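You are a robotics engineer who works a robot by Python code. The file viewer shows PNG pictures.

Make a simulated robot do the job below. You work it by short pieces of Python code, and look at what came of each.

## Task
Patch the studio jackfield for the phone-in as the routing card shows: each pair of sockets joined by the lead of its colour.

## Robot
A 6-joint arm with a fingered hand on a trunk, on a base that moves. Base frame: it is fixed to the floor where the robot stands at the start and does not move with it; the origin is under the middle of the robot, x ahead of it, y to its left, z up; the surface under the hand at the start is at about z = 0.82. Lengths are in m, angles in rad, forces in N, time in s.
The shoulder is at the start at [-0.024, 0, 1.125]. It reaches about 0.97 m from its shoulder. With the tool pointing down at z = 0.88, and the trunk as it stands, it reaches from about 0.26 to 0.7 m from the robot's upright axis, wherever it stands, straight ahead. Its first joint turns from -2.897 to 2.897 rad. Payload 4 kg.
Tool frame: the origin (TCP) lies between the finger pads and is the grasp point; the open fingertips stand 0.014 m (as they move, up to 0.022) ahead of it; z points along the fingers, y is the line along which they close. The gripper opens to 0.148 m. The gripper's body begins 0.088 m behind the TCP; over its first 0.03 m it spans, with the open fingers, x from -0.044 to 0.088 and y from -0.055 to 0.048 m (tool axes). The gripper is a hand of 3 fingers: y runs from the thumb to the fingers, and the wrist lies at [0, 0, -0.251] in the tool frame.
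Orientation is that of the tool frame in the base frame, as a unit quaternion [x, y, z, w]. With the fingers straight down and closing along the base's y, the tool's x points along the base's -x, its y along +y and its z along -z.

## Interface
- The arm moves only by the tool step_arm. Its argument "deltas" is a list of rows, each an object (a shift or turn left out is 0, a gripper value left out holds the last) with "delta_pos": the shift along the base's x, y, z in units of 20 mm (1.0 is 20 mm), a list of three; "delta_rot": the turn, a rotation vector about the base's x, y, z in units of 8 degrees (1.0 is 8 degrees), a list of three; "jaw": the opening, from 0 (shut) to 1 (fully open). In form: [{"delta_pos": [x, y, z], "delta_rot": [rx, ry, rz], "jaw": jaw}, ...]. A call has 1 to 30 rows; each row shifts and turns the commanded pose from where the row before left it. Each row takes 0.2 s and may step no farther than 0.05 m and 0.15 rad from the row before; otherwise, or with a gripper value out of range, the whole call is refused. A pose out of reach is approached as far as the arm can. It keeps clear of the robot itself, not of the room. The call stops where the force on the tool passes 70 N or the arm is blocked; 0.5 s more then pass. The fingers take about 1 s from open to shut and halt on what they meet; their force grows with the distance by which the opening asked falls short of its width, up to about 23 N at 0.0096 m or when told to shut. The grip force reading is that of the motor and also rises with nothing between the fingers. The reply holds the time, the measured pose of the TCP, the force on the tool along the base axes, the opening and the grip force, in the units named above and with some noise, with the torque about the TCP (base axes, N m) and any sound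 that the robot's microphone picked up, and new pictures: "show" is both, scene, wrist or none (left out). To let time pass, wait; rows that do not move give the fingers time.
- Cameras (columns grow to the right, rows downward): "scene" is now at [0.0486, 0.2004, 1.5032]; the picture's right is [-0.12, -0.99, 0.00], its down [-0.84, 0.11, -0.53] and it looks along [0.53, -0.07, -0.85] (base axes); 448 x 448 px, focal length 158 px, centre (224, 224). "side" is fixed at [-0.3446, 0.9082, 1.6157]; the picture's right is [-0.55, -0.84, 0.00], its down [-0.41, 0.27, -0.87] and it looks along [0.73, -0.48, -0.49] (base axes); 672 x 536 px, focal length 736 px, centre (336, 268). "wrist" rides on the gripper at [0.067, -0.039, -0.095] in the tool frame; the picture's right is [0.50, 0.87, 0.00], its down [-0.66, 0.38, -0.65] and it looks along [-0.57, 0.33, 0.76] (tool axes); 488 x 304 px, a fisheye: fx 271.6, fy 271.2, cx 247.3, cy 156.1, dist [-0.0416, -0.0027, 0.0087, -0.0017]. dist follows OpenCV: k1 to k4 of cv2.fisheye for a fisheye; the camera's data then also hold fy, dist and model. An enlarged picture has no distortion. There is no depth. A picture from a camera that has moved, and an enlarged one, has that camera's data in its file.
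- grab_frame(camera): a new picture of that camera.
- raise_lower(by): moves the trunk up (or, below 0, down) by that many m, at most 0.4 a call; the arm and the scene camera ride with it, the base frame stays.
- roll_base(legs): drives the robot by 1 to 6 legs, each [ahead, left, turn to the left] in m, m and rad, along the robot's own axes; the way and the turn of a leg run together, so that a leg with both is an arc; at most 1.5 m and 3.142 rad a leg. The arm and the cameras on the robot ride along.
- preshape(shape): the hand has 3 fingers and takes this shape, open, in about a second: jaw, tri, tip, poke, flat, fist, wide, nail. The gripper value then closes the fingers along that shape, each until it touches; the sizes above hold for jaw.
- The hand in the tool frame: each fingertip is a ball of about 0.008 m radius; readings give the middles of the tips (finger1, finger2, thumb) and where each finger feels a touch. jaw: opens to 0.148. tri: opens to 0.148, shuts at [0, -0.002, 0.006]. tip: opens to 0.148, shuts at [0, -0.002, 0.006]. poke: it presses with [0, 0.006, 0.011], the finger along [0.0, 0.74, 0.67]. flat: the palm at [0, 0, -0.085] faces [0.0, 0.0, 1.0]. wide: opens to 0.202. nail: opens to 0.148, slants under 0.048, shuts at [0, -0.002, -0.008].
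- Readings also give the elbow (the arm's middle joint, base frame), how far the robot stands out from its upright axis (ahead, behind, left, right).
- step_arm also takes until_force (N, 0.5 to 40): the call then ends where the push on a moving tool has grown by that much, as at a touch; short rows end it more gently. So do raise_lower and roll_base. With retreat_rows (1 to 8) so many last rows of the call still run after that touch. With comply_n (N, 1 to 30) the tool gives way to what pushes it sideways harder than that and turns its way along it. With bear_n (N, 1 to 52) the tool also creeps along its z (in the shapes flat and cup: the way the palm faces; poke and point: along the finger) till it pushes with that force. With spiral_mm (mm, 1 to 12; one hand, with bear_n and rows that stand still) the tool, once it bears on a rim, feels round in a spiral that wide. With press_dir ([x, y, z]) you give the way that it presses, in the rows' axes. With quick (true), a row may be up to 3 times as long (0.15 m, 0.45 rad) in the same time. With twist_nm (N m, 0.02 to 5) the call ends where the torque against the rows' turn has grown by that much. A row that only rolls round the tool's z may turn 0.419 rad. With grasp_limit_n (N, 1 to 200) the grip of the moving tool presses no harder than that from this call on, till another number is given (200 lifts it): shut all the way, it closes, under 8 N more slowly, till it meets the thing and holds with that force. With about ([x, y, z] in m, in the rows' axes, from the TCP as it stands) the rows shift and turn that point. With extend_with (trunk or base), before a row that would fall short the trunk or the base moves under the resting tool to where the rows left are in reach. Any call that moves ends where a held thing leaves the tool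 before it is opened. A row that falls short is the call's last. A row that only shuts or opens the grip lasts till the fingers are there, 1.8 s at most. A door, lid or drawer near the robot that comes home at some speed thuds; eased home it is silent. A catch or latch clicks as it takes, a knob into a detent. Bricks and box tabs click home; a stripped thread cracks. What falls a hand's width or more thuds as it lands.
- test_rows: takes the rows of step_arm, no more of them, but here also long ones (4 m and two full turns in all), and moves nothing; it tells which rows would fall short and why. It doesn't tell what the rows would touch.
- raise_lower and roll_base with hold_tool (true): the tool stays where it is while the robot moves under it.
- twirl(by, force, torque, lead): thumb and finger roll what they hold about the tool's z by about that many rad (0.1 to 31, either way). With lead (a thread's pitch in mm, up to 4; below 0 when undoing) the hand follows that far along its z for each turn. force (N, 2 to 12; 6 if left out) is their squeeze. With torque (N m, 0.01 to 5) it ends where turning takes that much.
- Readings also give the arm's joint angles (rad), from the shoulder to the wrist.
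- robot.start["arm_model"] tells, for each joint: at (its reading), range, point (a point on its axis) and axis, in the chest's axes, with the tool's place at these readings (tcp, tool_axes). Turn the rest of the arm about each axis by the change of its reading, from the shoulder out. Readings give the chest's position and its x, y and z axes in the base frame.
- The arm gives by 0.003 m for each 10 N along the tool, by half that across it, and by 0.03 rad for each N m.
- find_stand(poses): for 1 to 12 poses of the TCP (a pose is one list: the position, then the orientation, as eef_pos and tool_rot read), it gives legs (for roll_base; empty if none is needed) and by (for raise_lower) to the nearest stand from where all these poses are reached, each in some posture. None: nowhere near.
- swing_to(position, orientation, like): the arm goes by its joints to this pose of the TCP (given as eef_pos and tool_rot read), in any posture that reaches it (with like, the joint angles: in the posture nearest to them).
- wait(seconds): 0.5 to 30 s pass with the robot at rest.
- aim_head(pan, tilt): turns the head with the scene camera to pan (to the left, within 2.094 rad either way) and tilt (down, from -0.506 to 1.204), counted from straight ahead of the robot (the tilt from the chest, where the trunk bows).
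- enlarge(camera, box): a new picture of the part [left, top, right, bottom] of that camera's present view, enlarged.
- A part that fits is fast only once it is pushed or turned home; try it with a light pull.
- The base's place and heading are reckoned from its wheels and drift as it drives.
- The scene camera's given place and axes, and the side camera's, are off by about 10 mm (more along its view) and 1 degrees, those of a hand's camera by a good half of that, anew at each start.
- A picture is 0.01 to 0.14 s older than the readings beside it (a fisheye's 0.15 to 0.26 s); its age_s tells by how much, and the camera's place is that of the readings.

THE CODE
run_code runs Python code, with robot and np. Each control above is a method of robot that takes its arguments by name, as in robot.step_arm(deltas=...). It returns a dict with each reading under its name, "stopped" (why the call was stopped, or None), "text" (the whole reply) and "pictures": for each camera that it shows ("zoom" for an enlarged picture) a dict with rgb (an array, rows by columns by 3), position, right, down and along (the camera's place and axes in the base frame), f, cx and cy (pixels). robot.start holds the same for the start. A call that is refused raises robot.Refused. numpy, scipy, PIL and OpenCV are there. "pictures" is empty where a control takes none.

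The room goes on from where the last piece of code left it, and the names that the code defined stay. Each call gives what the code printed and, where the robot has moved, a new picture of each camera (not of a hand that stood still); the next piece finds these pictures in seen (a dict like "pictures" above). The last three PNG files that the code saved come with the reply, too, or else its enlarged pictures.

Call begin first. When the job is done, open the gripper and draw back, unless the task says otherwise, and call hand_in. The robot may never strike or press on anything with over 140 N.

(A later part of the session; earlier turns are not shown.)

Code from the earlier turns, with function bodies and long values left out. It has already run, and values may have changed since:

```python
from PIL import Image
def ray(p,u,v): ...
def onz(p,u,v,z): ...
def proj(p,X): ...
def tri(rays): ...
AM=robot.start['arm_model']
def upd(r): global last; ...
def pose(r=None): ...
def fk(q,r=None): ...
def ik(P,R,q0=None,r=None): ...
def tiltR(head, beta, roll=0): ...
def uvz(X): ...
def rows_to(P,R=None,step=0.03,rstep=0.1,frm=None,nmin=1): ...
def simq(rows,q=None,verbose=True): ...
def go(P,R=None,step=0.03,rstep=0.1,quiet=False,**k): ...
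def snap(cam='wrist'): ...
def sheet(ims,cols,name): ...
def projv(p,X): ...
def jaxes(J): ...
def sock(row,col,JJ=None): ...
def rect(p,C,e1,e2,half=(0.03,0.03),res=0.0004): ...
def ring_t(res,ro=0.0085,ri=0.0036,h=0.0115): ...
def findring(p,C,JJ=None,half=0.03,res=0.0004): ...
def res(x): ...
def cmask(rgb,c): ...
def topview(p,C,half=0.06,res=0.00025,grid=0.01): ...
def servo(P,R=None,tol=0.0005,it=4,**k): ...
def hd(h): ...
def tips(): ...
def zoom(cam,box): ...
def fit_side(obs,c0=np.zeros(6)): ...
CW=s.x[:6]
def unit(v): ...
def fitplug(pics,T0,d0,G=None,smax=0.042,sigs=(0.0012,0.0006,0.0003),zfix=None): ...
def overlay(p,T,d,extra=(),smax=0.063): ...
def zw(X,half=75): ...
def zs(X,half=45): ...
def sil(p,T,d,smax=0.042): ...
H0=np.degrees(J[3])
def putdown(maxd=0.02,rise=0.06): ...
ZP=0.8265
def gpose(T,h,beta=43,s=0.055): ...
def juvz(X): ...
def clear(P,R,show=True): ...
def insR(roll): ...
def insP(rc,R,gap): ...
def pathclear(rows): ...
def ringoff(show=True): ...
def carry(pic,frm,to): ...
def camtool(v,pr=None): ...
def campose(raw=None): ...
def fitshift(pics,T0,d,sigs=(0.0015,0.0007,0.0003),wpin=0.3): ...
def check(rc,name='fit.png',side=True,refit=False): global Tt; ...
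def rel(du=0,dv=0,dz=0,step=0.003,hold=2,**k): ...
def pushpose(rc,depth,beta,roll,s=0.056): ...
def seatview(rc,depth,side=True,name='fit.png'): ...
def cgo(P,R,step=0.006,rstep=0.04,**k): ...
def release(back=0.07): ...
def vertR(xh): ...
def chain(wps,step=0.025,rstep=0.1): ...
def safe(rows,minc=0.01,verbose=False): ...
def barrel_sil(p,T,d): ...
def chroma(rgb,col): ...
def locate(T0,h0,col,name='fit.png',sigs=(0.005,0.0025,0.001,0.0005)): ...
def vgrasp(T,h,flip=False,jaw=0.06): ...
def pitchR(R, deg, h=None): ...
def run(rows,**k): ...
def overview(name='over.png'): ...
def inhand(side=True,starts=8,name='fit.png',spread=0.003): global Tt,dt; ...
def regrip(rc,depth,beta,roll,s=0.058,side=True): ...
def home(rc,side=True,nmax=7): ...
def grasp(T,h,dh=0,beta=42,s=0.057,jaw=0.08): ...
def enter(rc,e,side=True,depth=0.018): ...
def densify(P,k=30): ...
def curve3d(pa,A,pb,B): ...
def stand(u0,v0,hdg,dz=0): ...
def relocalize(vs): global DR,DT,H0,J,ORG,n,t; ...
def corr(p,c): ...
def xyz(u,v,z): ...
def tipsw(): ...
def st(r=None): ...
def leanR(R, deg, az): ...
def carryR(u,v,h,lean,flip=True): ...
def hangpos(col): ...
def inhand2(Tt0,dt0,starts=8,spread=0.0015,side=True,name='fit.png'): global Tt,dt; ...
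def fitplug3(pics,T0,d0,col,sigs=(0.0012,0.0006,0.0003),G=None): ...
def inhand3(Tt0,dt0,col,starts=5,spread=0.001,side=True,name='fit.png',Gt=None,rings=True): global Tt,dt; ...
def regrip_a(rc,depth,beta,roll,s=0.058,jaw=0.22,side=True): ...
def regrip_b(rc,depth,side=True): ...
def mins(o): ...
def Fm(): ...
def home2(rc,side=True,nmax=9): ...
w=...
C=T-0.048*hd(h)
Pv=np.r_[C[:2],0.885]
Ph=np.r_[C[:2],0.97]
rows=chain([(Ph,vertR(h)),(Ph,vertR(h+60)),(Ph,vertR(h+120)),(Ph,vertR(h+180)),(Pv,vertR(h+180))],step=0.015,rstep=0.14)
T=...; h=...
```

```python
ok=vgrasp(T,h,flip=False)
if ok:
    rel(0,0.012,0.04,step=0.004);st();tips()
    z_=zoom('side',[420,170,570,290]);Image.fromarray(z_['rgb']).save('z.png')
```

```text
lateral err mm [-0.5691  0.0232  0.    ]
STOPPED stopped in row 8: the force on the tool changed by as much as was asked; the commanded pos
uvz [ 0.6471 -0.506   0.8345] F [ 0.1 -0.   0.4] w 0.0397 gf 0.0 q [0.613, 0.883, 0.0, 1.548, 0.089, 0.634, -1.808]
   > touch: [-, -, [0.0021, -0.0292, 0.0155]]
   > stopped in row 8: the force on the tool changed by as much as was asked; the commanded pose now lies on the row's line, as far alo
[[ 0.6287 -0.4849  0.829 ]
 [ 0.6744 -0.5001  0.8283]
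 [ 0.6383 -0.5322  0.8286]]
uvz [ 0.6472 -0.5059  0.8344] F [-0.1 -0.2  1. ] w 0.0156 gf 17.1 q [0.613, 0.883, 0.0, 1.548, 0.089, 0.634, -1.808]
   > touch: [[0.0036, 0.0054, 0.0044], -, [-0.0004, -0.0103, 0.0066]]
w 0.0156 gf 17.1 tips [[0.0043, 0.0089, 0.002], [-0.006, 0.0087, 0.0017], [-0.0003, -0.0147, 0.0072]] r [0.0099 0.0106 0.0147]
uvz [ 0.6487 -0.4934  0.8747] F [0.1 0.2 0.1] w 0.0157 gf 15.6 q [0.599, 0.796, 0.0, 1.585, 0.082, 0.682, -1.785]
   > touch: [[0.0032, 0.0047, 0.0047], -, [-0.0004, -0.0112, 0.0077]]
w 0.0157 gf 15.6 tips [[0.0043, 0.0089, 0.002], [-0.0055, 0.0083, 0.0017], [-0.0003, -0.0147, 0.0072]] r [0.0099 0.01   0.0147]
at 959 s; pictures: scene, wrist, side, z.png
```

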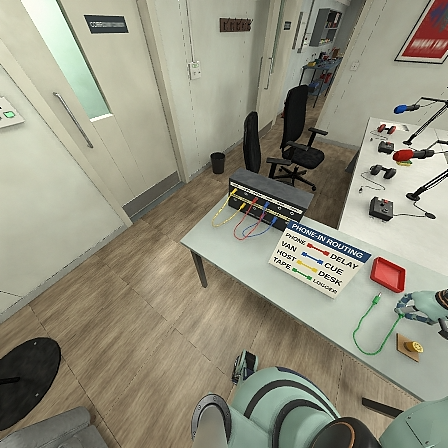

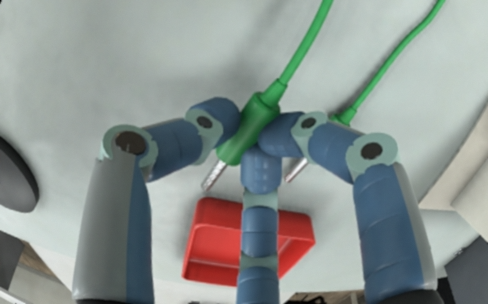

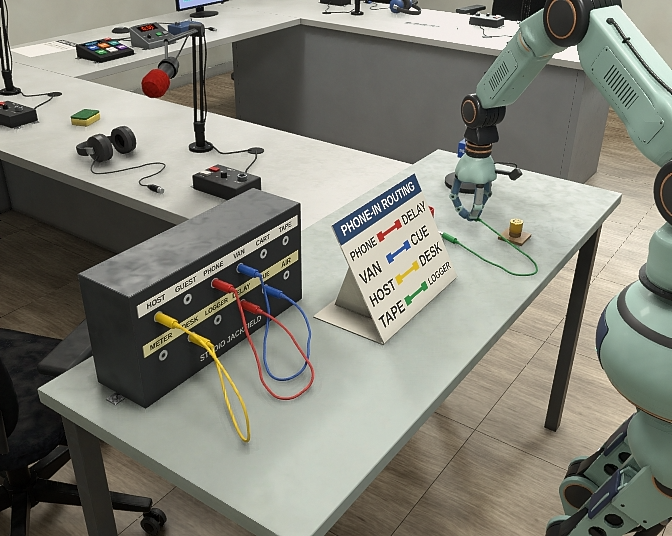

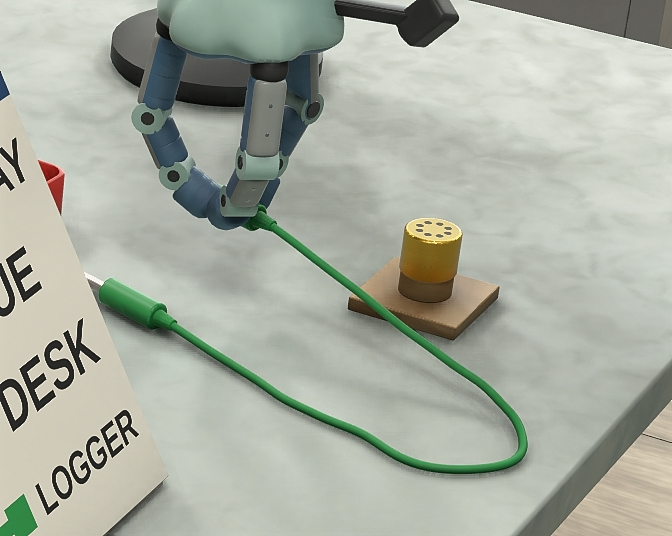

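```python
hh=-18
for lean in (0,10,20,30):
    print('lean',lean)
    wps=[(xyz(0.66,-0.44,1.0),carryR(0.66,-0.44,hh,0,False)),(xyz(0.68,-0.43,1.2),carryR(0.68,-0.43,hh,lean*0.5,False)),(xyz(0.68,-0.42,1.38),carryR(0.68,-0.42,hh,lean,False)),
     (xyz(0.55,-0.40,1.38),carryR(0.55,-0.40,-10,lean,False)),(xyz(0.54,-0.15,1.38),carryR(0.54,-0.15,-10,lean,False)),(xyz(0.54,0.1,1.38),carryR(0.54,0.1,-10,lean,False)),(xyz(0.58,0.28,1.38),carryR(0.58,0.28,-10,lean,False))]
    rows=chain(wps,step=0.03,rstep=0.1);o=simq(rows,verbose=False)
    print(o[:,-1].max().round(4),o[:,:7].min(0).round(2),o[:,:7].max(0).round(2))
print([AM['range'][i] for i in range(7)])
```

```text
lean 0
0.069 [-0.8  -0.02  0.    0.21 -0.08  0.72 -1.81] [ 0.58  0.76  0.    1.61  0.08  2.01 -0.51]
lean 10
0.0424 [-0.8  -0.14  0.    0.21 -0.08  0.72 -1.82] [ 0.58  0.75  0.    1.61  0.08  1.96 -0.51]
lean 20
0.0156 [-0.8  -0.26  0.    0.21 -0.08  0.72 -1.83] [ 0.58  0.74  0.    1.61  0.08  1.78 -0.51]
lean 30
0.0 [-0.8  -0.37  0.    0.66 -0.09  0.72 -1.84] [ 0.58  0.74  0.    1.75  0.08  1.38 -0.49]
[[-2.86234, 2.86234], [-1.46608, 2.05949], [0.0, 0.0], [0.03491, 2.56563], [-2.86234, 2.86234], [-2.00713, 2.00713], [-3.00197, 3.00197]]
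at 959 s; pictures: none, as the robot has not moved
```

```python
wps=[(xyz(0.66,-0.44,1.0),carryR(0.66,-0.44,hh,0,False)),(xyz(0.68,-0.43,1.2),carryR(0.68,-0.43,hh,15,False))]
rows=chain(wps,step=0.008,rstep=0.04)
if safe(rows): run(rows);st();tips()
```

```text
path clearance {'table': (0.05, 'tht'), 'card': (0.116, 'f1k'), 'box': (0.38, 'palm'), (1, 5): (0.496, 'f1k'), (1, 2): (0.68, 'f1k'), (0, 1): (0.732, 'f1k'), (0, 4): (0.542, 'f1k'), (1, 4): (0.556, 'f1k'), (0, 3): (0.605, 'f1k')}
ik err 0.0 min|q5| 0.69 end q [ 0.5   0.25  0.    1.52  0.05  1.03 -1.64]
uvz [ 0.6801 -0.4297  1.2016] F [-0.1 -0.4 -0.5] w 0.0156 gf 15.2 q [0.499, 0.244, 0.0, 1.515, 0.054, 1.042, -1.639]
   > touch: [[0.003, 0.0047, 0.0046], -, [0.0004, -0.0099, 0.0061]]
w 0.0156 gf 15.2 tips [[0.0065, 0.0081, 0.0019], [-0.0058, 0.009, 0.0019], [-0.0003, -0.0147, 0.0072]] r [0.0104 0.0107 0.0147]
at 969 s; pictures: scene, wrist, side
```

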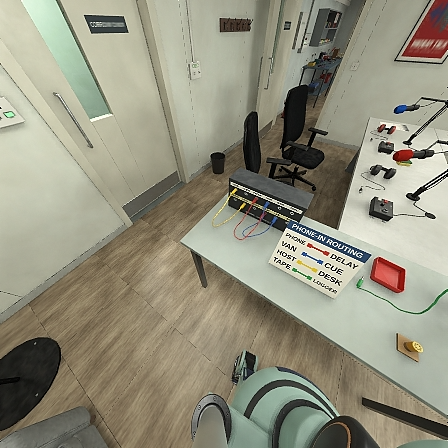

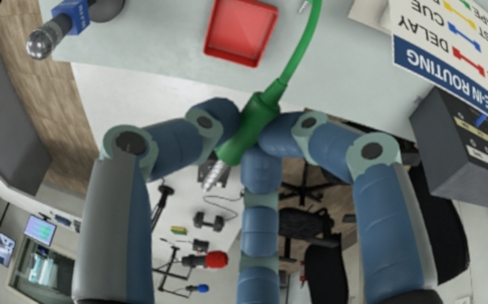

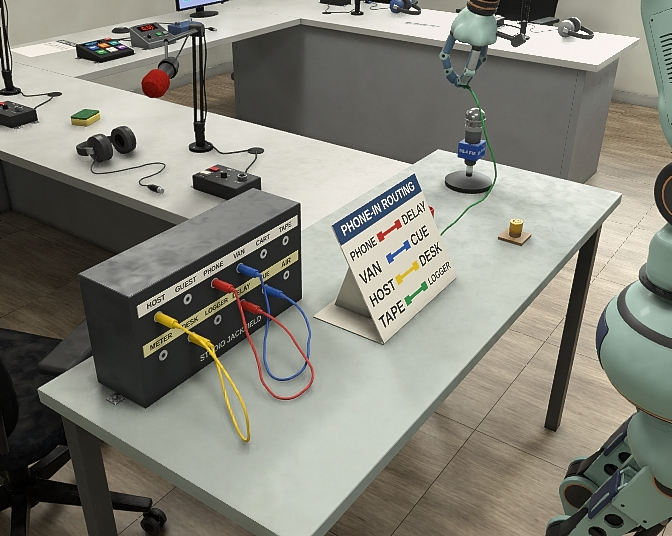

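```python
def scenetop(C,half=0.2,name='top.png'):
    g=robot.grab_frame(camera='scene')['pictures']['scene'];u_,v_=projv(g,C)
    u_=np.clip(u_,70,378);v_=np.clip(v_,70,378)
    z_=zoom('scene',[u_-70,v_-70,u_+70,v_+70])
    Image.fromarray(topview(z_,C,half=half,res=0.0006,grid=0.05)).save(name);return z_
z_=scenetop(xyz(0.62,-0.40,0.826));Image.fromarray(z_['rgb']).resize((700,700)).save('z.png')
```

```text
at 970 s; pictures: top.png, z.png
```

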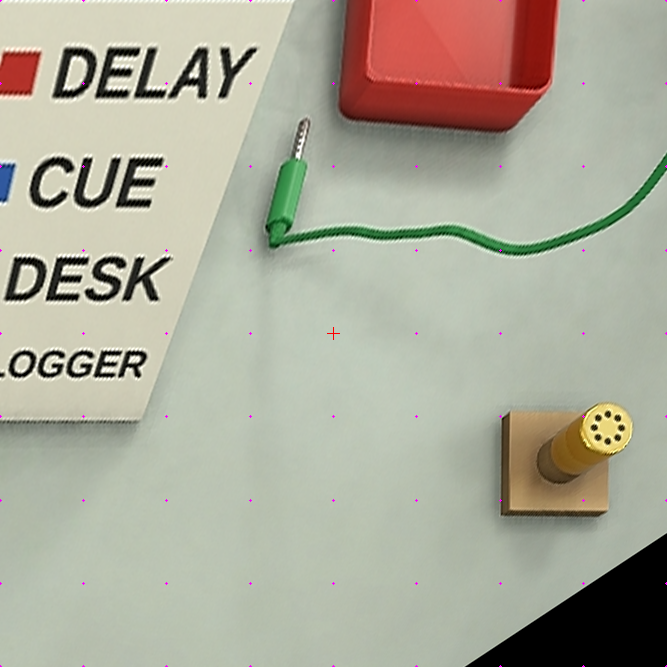

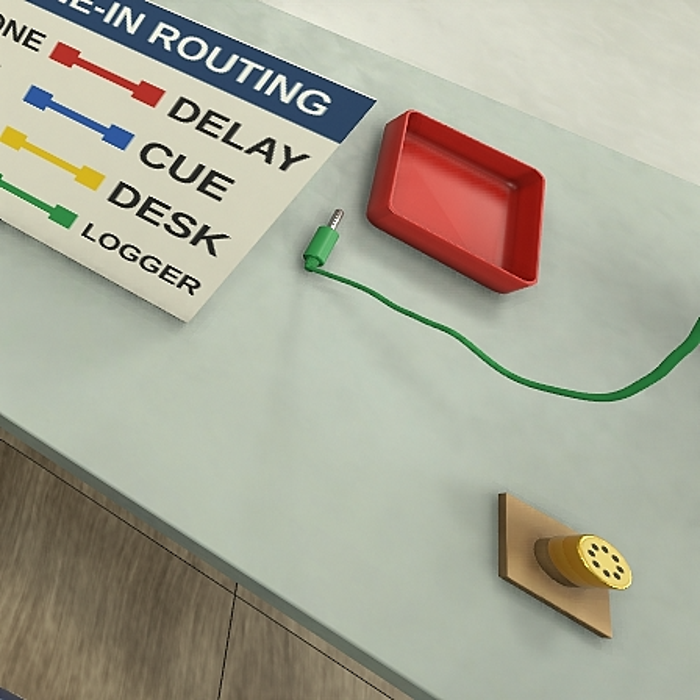

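```python
wps=[(xyz(0.67,-0.445,1.29),carryR(0.67,-0.445,hh,24,False)),(xyz(0.64,-0.44,1.39),carryR(0.64,-0.44,hh,30,False))]
rows=chain(wps,step=0.006,rstep=0.03)
if safe(rows): run(rows);upd(robot.wait(seconds=1.5));st();tips()
z_=scenetop(xyz(0.62,-0.40,0.826))
```

```text
path clearance {'table': (0.372, 'f1t'), 'card': (0.201, 'f1d'), 'box': (0.421, 'f1d'), (1, 5): (0.567, 'f1k'), (1, 2): (0.731, 'f1k'), (0, 1): (0.76, 'f1k'), (0, 4): (0.584, 'f1k'), (1, 4): (0.62, 'f1k'), (0, 3): (0.642, 'f1k')}
ik err 0.0 min|q5| 1.04 end q [ 0.57 -0.    0.    1.38  0.07  1.17 -1.69]
uvz [ 0.6394 -0.4421  1.3905] F [ 0.  -0.2 -0.5] w 0.0156 gf 16.0 q [0.574, 0.0, 0.0, 1.368, 0.07, 1.175, -1.698]
   > touch: [[0.0042, 0.005, 0.0044], -, [-0.0005, -0.0104, 0.0066]]
w 0.0156 gf 16.0 tips [[0.0059, 0.0077, 0.0032], [-0.0058, 0.009, 0.0019], [-0.0003, -0.0147, 0.0072]] r [0.0097 0.0107 0.0147]
at 980 s; pictures: scene, wrist, side, top.png
```

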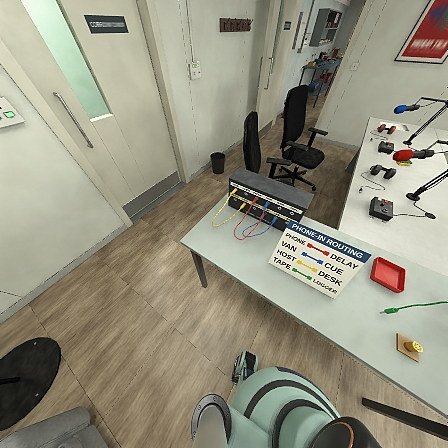

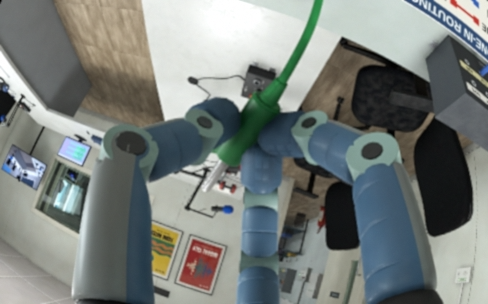

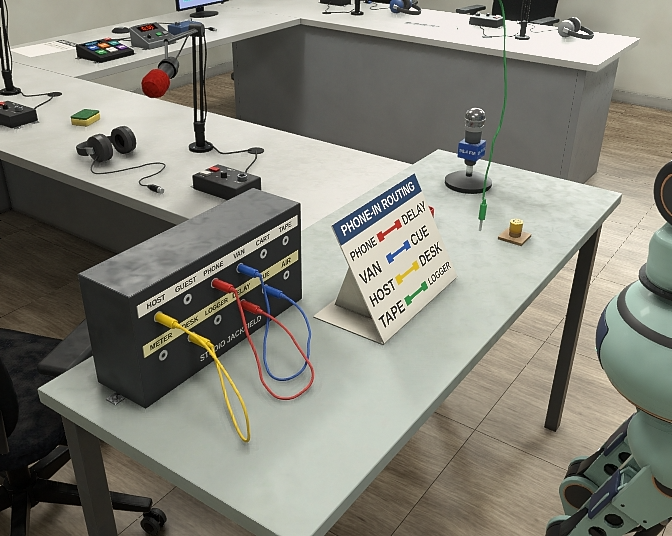

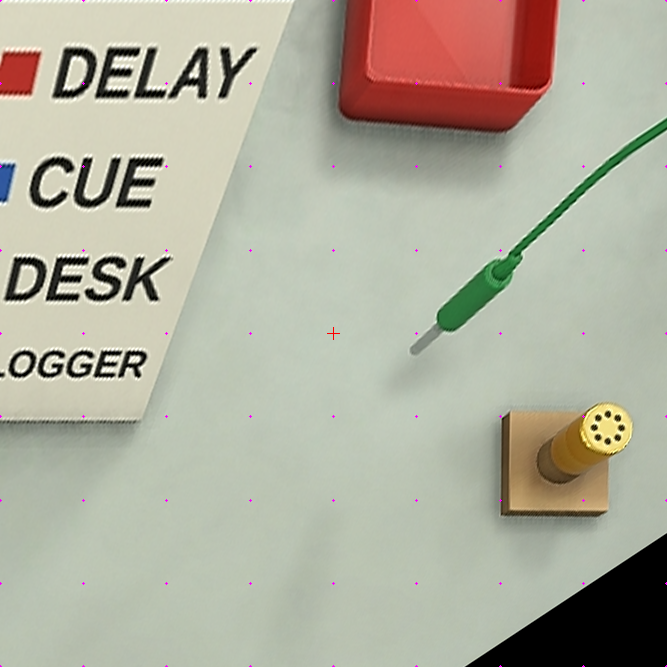

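```python
wps=[(xyz(0.55,-0.41,1.39),carryR(0.55,-0.41,-12,30,False)),(xyz(0.54,-0.28,1.39),carryR(0.54,-0.28,-10,30,False)),(xyz(0.54,-0.15,1.39),carryR(0.54,-0.15,-10,30,False)),(xyz(0.54,0.0,1.39),carryR(0.54,0.0,-10,30,False)),(xyz(0.54,0.12,1.385),carryR(0.54,0.12,-10,30,False)),(xyz(0.58,0.27,1.375),carryR(0.58,0.27,-10,30,False))]
rows=chain(wps,step=0.008,rstep=0.03)
if safe(rows): run(rows);upd(robot.wait(seconds=2));st();tips()
z_=scenetop(xyz(0.56,0.25,0.826))
```

```text
path clearance {'table': (0.538, 'tht'), 'card': (0.368, 'tht'), 'box': (0.382, 'tht'), (1, 5): (0.497, 'tht'), (1, 2): (0.476, 'tht'), (0, 1): (0.412, 'tht'), (0, 4): (0.418, 'tht'), (1, 4): (0.487, 'tht'), (0, 3): (0.408, 'tht')}
ik err 0.0 min|q5| 1.15 end q [-0.79  0.47  0.    0.76 -0.08  1.33 -0.5 ]
uvz [0.5808 0.2701 1.3743] F [ 0.   0.1 -0.5] w 0.0156 gf 15.1 q [-0.791, 0.459, 0.0, 0.777, -0.086, 1.314, -0.49]
   > touch: [-, -, [-0.0004, -0.0094, 0.0071]]
w 0.0156 gf 15.1 tips [[0.0062, 0.009, 0.003], [-0.0058, 0.009, 0.0019], [-0.0003, -0.0147, 0.0072]] r [0.0109 0.0107 0.0147]
at 1007 s; pictures: scene, wrist, side, top.png
```

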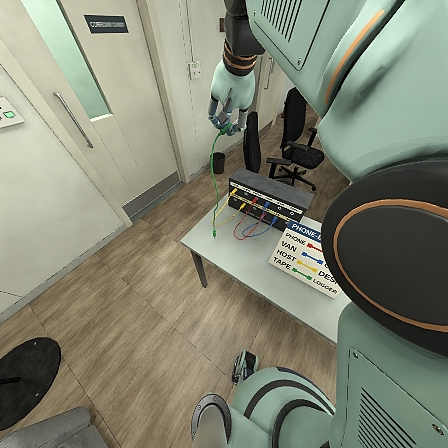

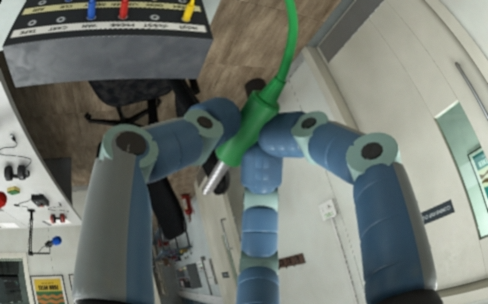

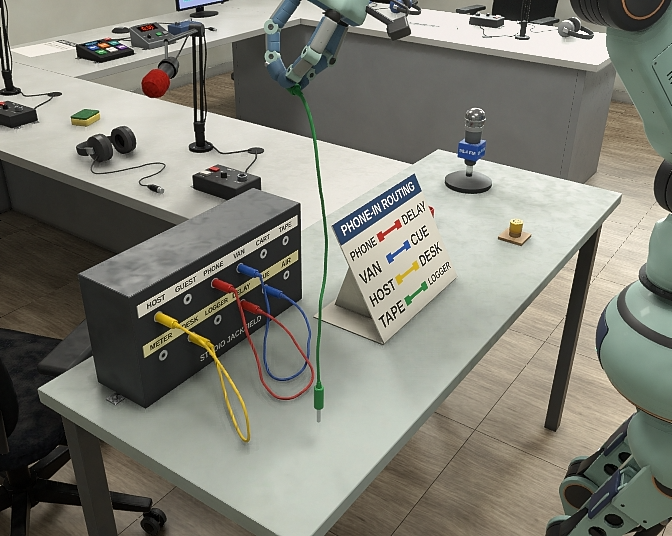

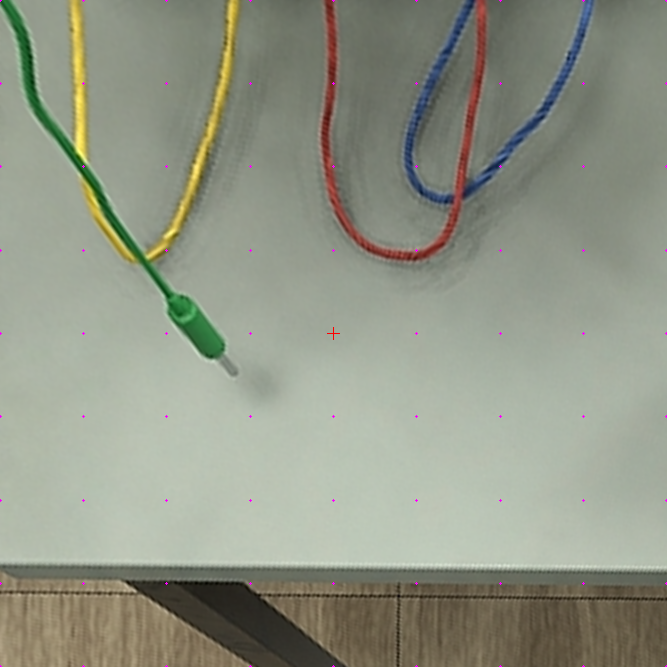

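```python
wps=[(xyz(0.615,0.265,1.365),carryR(0.615,0.265,-10,32,False)),(xyz(0.615,0.265,1.345),carryR(0.615,0.265,-10,32,False))]
rows=chain(wps,step=0.004,rstep=0.03)
wps+=[(xyz(0.55,0.25,1.31),carryR(0.55,0.25,-10,26,False)),(xyz(0.51,0.235,1.26),carryR(0.51,0.235,-10,20,False)),(xyz(0.51,0.22,1.20),carryR(0.51,0.22,-10,15,False))]
rows=chain(wps,step=0.005,rstep=0.03)
if safe(rows): run(rows);upd(robot.wait(seconds=1));st();tips()
overview()
```

```text
path clearance {'table': (0.365, 'tht'), 'card': (0.294, 'thd'), 'box': (0.303, 'f2d'), (1, 5): (0.374, 'tht'), (1, 2): (0.354, 'f2t'), (0, 1): (0.312, 'f2t'), (0, 4): (0.301, 'f2t'), (1, 4): (0.358, 'f2t'), (0, 3): (0.292, 'f2t')}
ik err 0.0 min|q5| 1.07 end q [-0.81  0.33  0.    1.43 -0.08  1.07 -0.43]
uvz [0.5108 0.2188 1.2009] F [ 0.1 -0.3 -0.1] w 0.0151 gf 14.8 q [-0.805, 0.325, 0.0, 1.426, -0.07, 1.07, -0.449]
   > touch: [-, -, [-0.0008, -0.0102, 0.0069]]
w 0.0151 gf 14.8 tips [[0.0052, 0.0089, 0.0032], [-0.0058, 0.009, 0.0019], [-0.0003, -0.0147, 0.0072]] r [0.0103 0.0107 0.0147]
at 1020 s; pictures: scene, wrist, side, over.png
```

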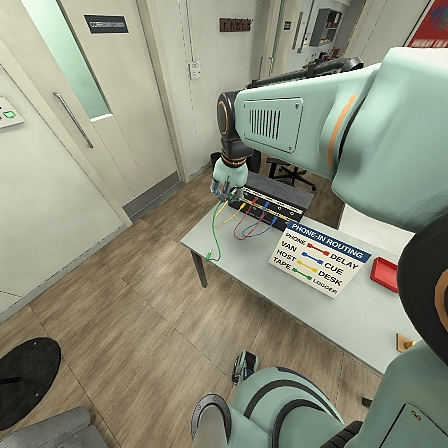

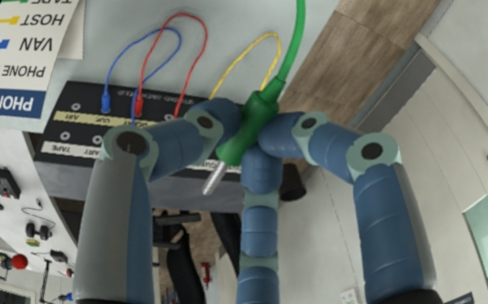

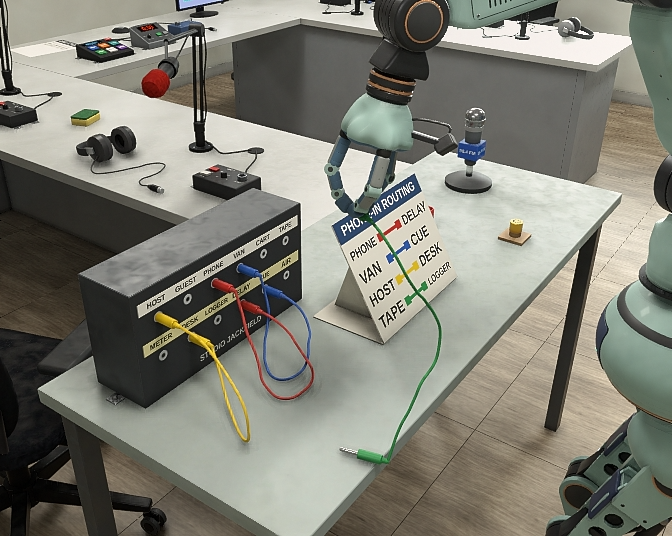

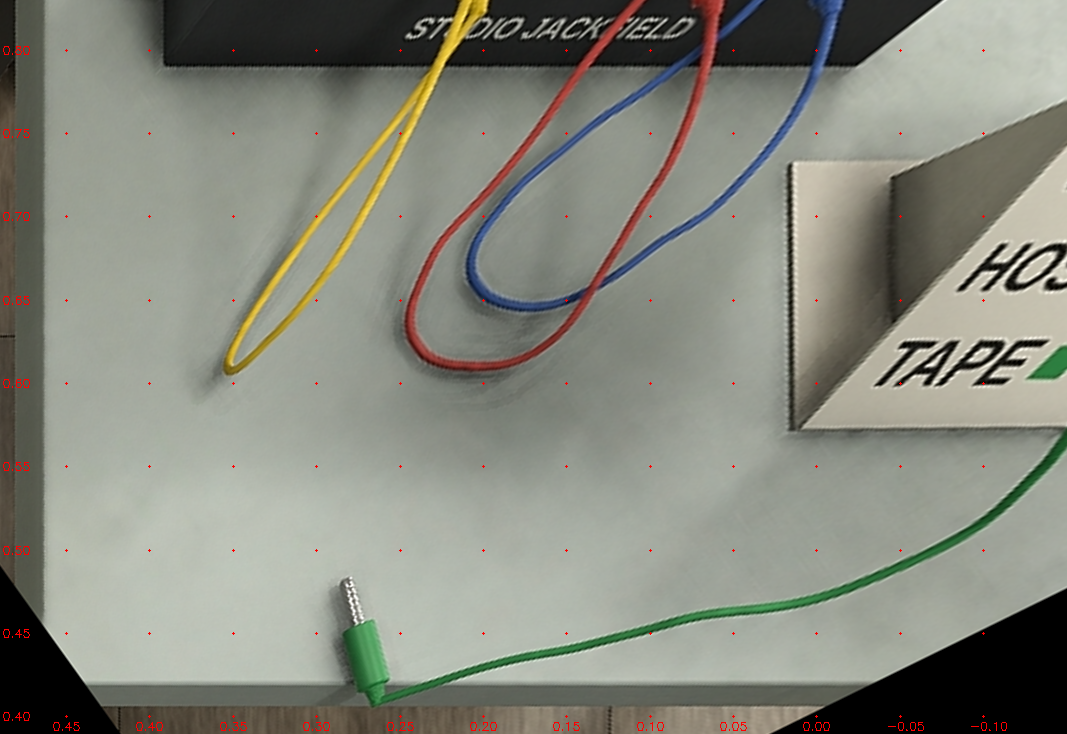

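```python
wps=[(xyz(0.62,0.21,1.205),carryR(0.62,0.21,-10,14,False))]
rows=chain(wps,step=0.005,rstep=0.03)
if safe(rows): run(rows);upd(robot.wait(seconds=1));st()
overview()
```

```text
path clearance {'table': (0.366, 'tht'), 'card': (0.236, 'thd'), 'box': (0.223, 'f2t'), (1, 5): (0.325, 'tht'), (1, 2): (0.311, 'f2t'), (0, 1): (0.264, 'f2t'), (0, 4): (0.241, 'tht'), (1, 4): (0.309, 'tht'), (0, 3): (0.235, 'f2t')}
ik err 0.0 min|q5| 1.08 end q [-0.66  0.54  0.    1.06 -0.06  1.23 -0.6 ]
uvz [0.6195 0.2101 1.2067] F [ 0.1  0.  -0.7] w 0.0151 gf 15.1 q [-0.66, 0.532, 0.0, 1.061, -0.058, 1.229, -0.604]
   > touch: [-, -, [0.0002, -0.01, 0.007]]
at 1026 s; pictures: scene, wrist, side, over.png
```

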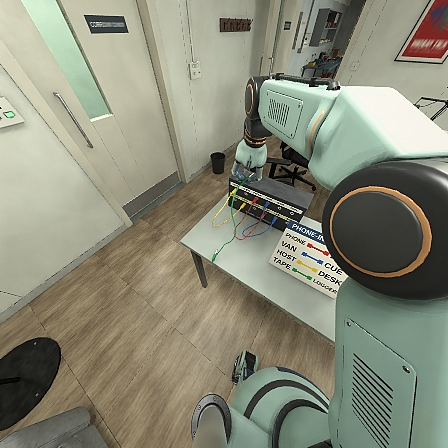

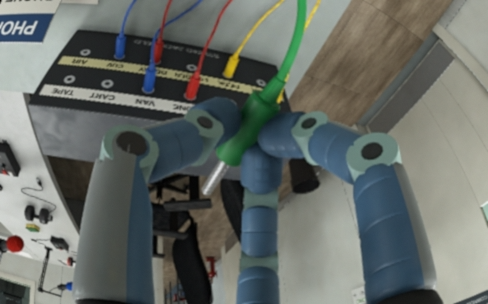

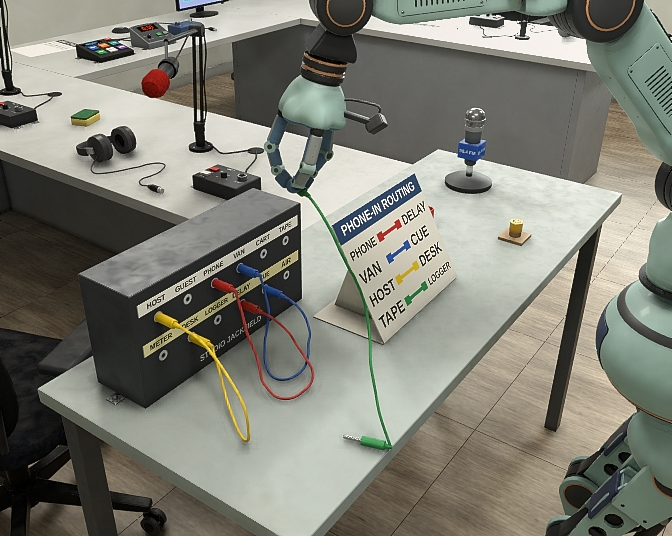

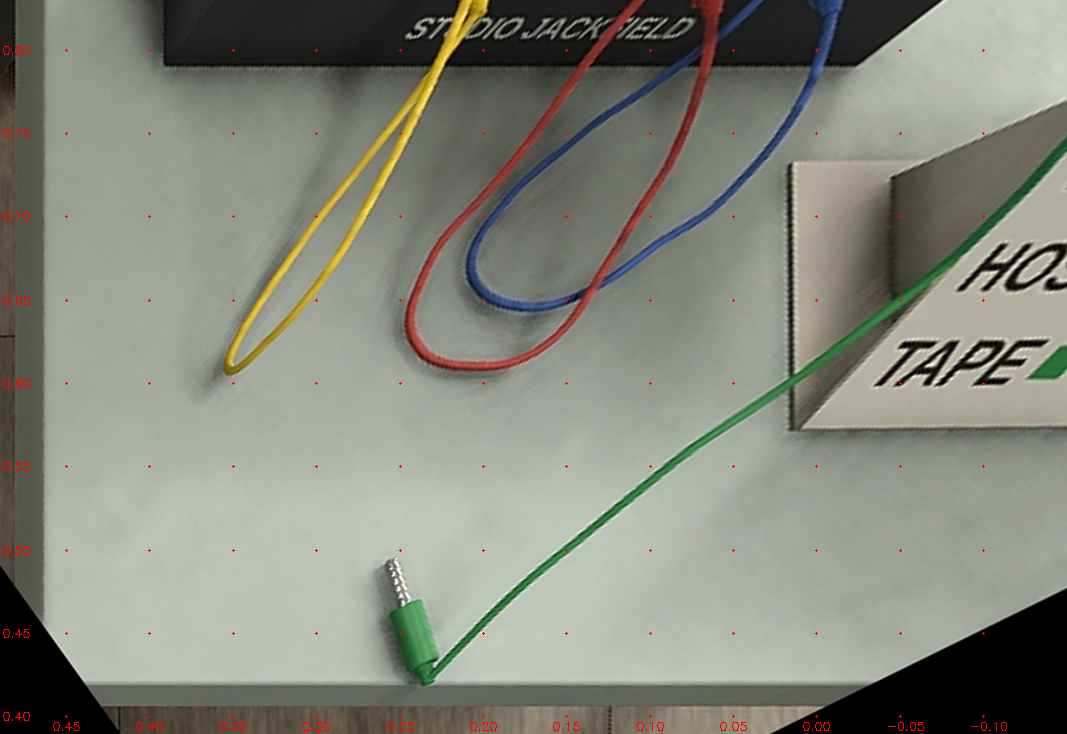

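```python
wps=[(xyz(0.60,0.23,1.28),carryR(0.60,0.23,-10,24,False)),(xyz(0.59,0.25,1.37),carryR(0.59,0.25,-10,32,False)),(xyz(0.615,0.26,1.37),carryR(0.615,0.26,-10,32,False))]
rows=chain(wps,step=0.005,rstep=0.03)
if safe(rows):
    run(rows);upd(robot.wait(seconds=2));st()
    wps=[(xyz(0.615,0.26,1.345),carryR(0.615,0.26,-10,32,False)),(xyz(0.595,0.255,1.32),carryR(0.595,0.255,-10,28,False)),(xyz(0.585,0.25,1.29),carryR(0.585,0.25,-10,24,False)),(xyz(0.585,0.24,1.25),carryR(0.585,0.24,-10,18,False))]
    rows=chain(wps,step=0.005,rstep=0.03)
    if safe(rows): run(rows);upd(robot.wait(seconds=1));st()
overview()
```

```text
path clearance {'table': (0.377, 'tht'), 'card': (0.242, 'thd'), 'box': (0.228, 'f2t'), (1, 5): (0.332, 'tht'), (1, 2): (0.317, 'f2t'), (0, 1): (0.27, 'f2t'), (0, 4): (0.248, 'tht'), (1, 4): (0.316, 'tht'), (0, 3): (0.242, 'f2t')}
ik err 0.0 min|q5| 1.15 end q [-0.74  0.48  0.    0.76 -0.07  1.28 -0.55]
uvz [0.6146 0.2599 1.3681] F [-0.1  0.2 -0.6] w 0.0151 gf 14.7 q [-0.737, 0.485, 0.0, 0.757, -0.073, 1.278, -0.543]
   > touch: [-, -, [0.0002, -0.0104, 0.0063]]
path clearance {'table': (0.415, 'tht'), 'card': (0.297, 'thd'), 'box': (0.28, 'f2t'), (1, 5): (0.387, 'tht'), (1, 2): (0.361, 'f2t'), (0, 1): (0.305, 'f2t'), (0, 4): (0.302, 'tht'), (1, 4): (0.368, 'tht'), (0, 3): (0.292, 'tht')}
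ik err 0.0 min|q5| 1.18 end q [-0.74  0.48  0.    1.05 -0.07  1.24 -0.52]
uvz [0.5862 0.2406 1.2503] F [ 0.  -0.3 -0.2] w 0.0151 gf 14.4 q [-0.74, 0.475, 0.0, 1.051, -0.07, 1.227, -0.518]
   > touch: [-, -, [-0.0008, -0.0099, 0.0071]]
at 1045 s; pictures: scene, wrist, side, over.png
```

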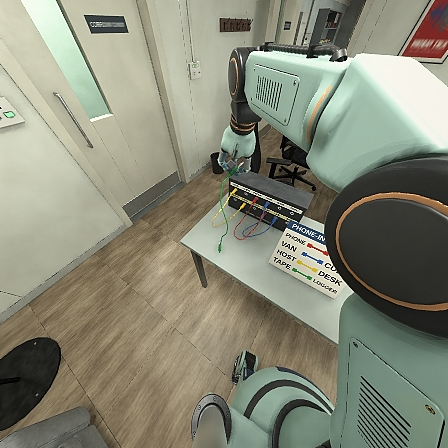

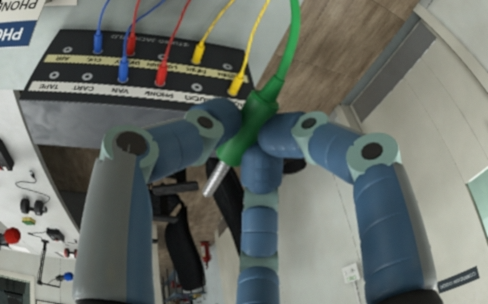

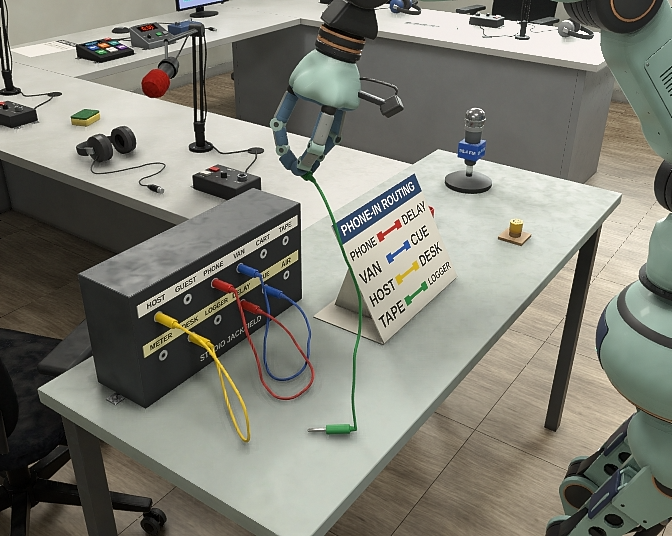

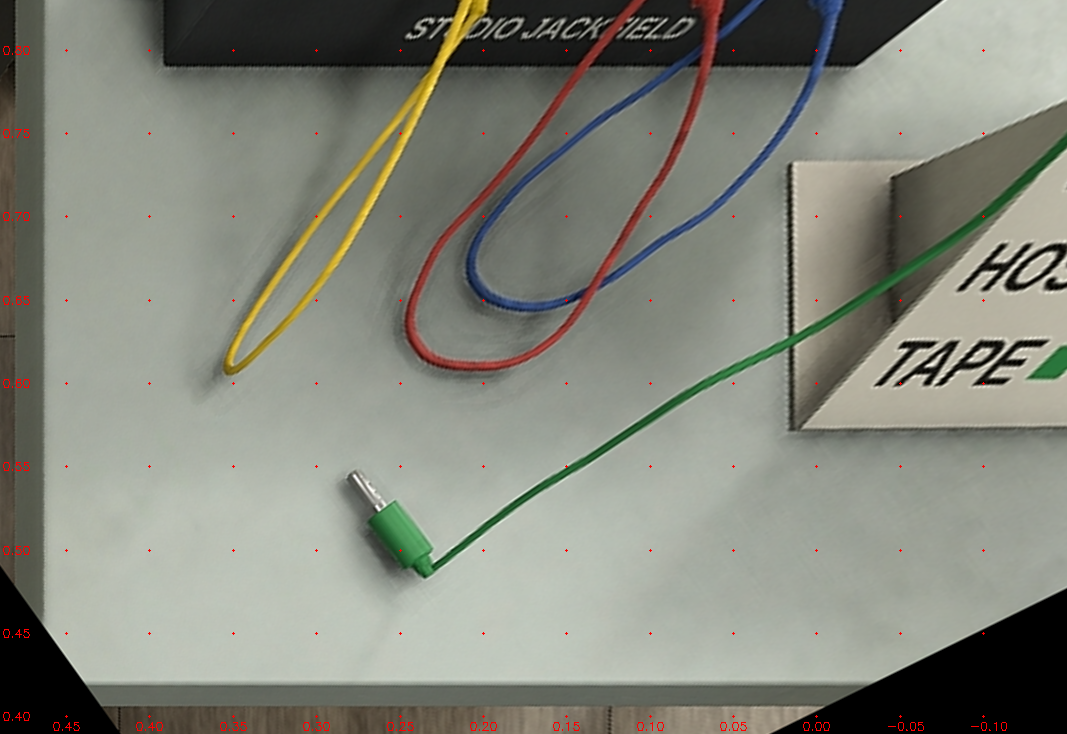

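```python
wps=[(xyz(0.58,0.20,1.13),carryR(0.58,0.20,-10,6,False)),(xyz(0.57,0.17,1.02),carryR(0.57,0.17,-10,0,False)),(xyz(0.555,0.155,0.92),carryR(0.555,0.155,-10,0,False))]
rows=chain(wps,step=0.007,rstep=0.03)
if safe(rows): run(rows);upd(robot.wait(seconds=1));st()
overview()
```

```text
path clearance {'table': (0.088, 'f1t'), 'card': (0.111, 'thk'), 'box': (0.165, 'f2k'), (1, 5): (0.148, 'f2k'), (1, 2): (0.155, 'f2k'), (0, 1): (0.183, 'f2k'), (0, 4): (0.107, 'f2k'), (1, 4): (0.124, 'f2k'), (0, 3): (0.109, 'f2k')}
ik err 0.0 min|q5| 0.79 end q [-0.64  0.74  0.    1.55 -0.08  0.79 -0.57]
uvz [0.5532 0.1559 0.9182] F [-0.1  0.2 -0.5] w 0.0152 gf 14.5 q [-0.648, 0.737, 0.0, 1.55, -0.08, 0.782, -0.559]
   > touch: [-, -, [0.0001, -0.0095, 0.0068]]
at 1059 s; pictures: scene, wrist, side, over.png
```

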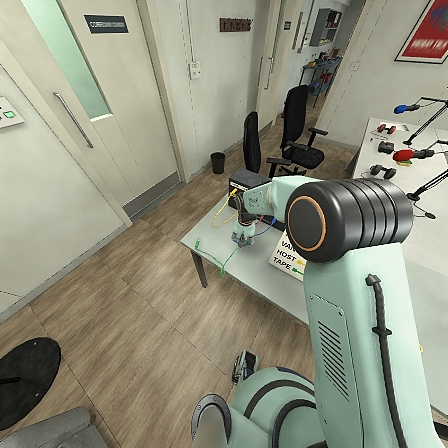

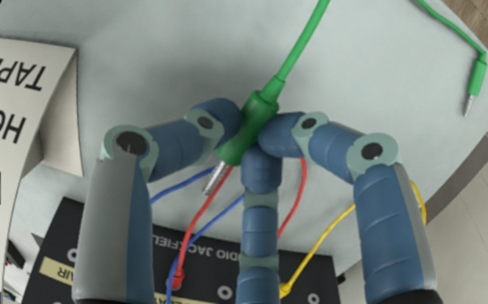

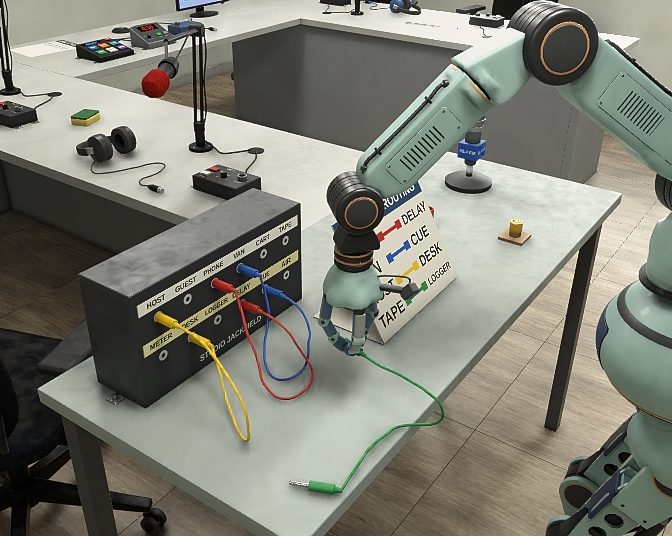

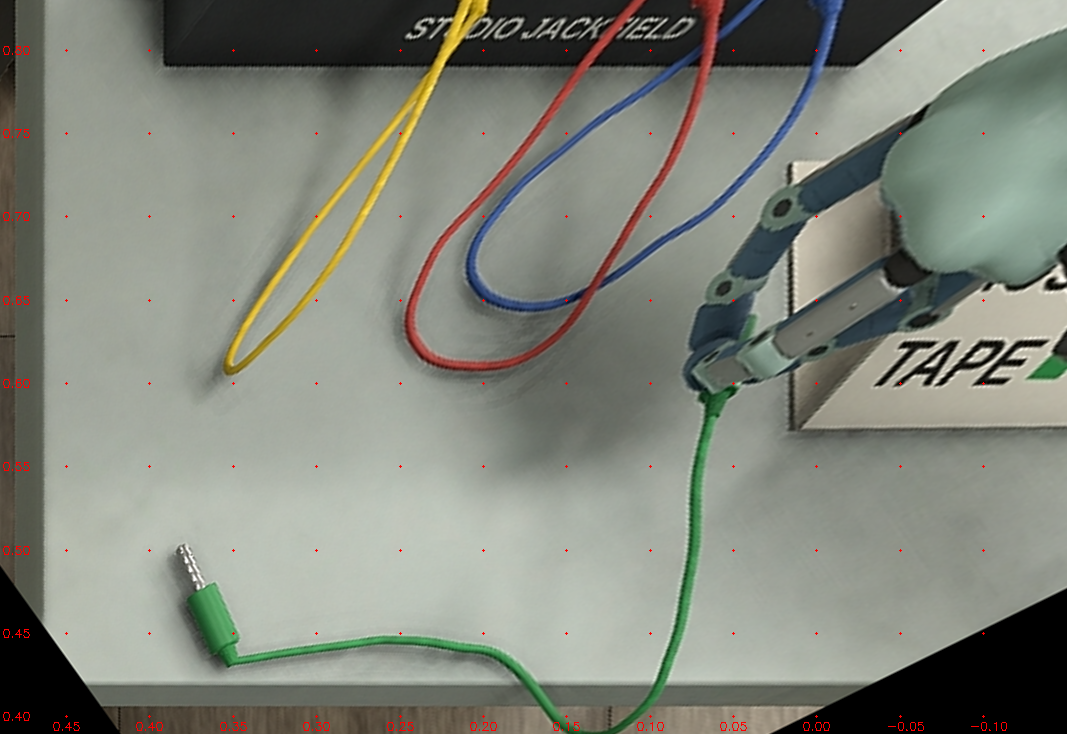

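```python
wps=[(xyz(0.568,0.14,0.885),carryR(0.568,0.14,-8,0,False)),(xyz(0.566,0.14,0.85),carryR(0.566,0.14,-8,0,False))]
rows=chain(wps,step=0.005,rstep=0.03)
if safe(rows): run(rows);upd(robot.wait(seconds=1));st()
overview()
```

```text
path clearance {'table': (0.018, 'f1t'), 'card': (0.069, 'thk'), 'box': (0.166, 'f2k'), (1, 5): (0.119, 'f2k'), (1, 2): (0.144, 'f2k'), (0, 1): (0.191, 'f2k'), (0, 4): (0.104, 'f2k'), (1, 4): (0.097, 'f2k'), (0, 3): (0.113, 'f2k')}
ik err 0.0 min|q5| 0.66 end q [-0.6   0.86  0.    1.55 -0.08  0.66 -0.63]
uvz [0.5665 0.1389 0.8504] F [0.  0.2 0.1] w 0.0152 gf 15.1 q [-0.602, 0.857, 0.0, 1.543, -0.082, 0.674, -0.637]
   > touch: [-, -, [0.0002, -0.0098, 0.0069]]
at 1063 s; pictures: scene, wrist, side, over.png
```

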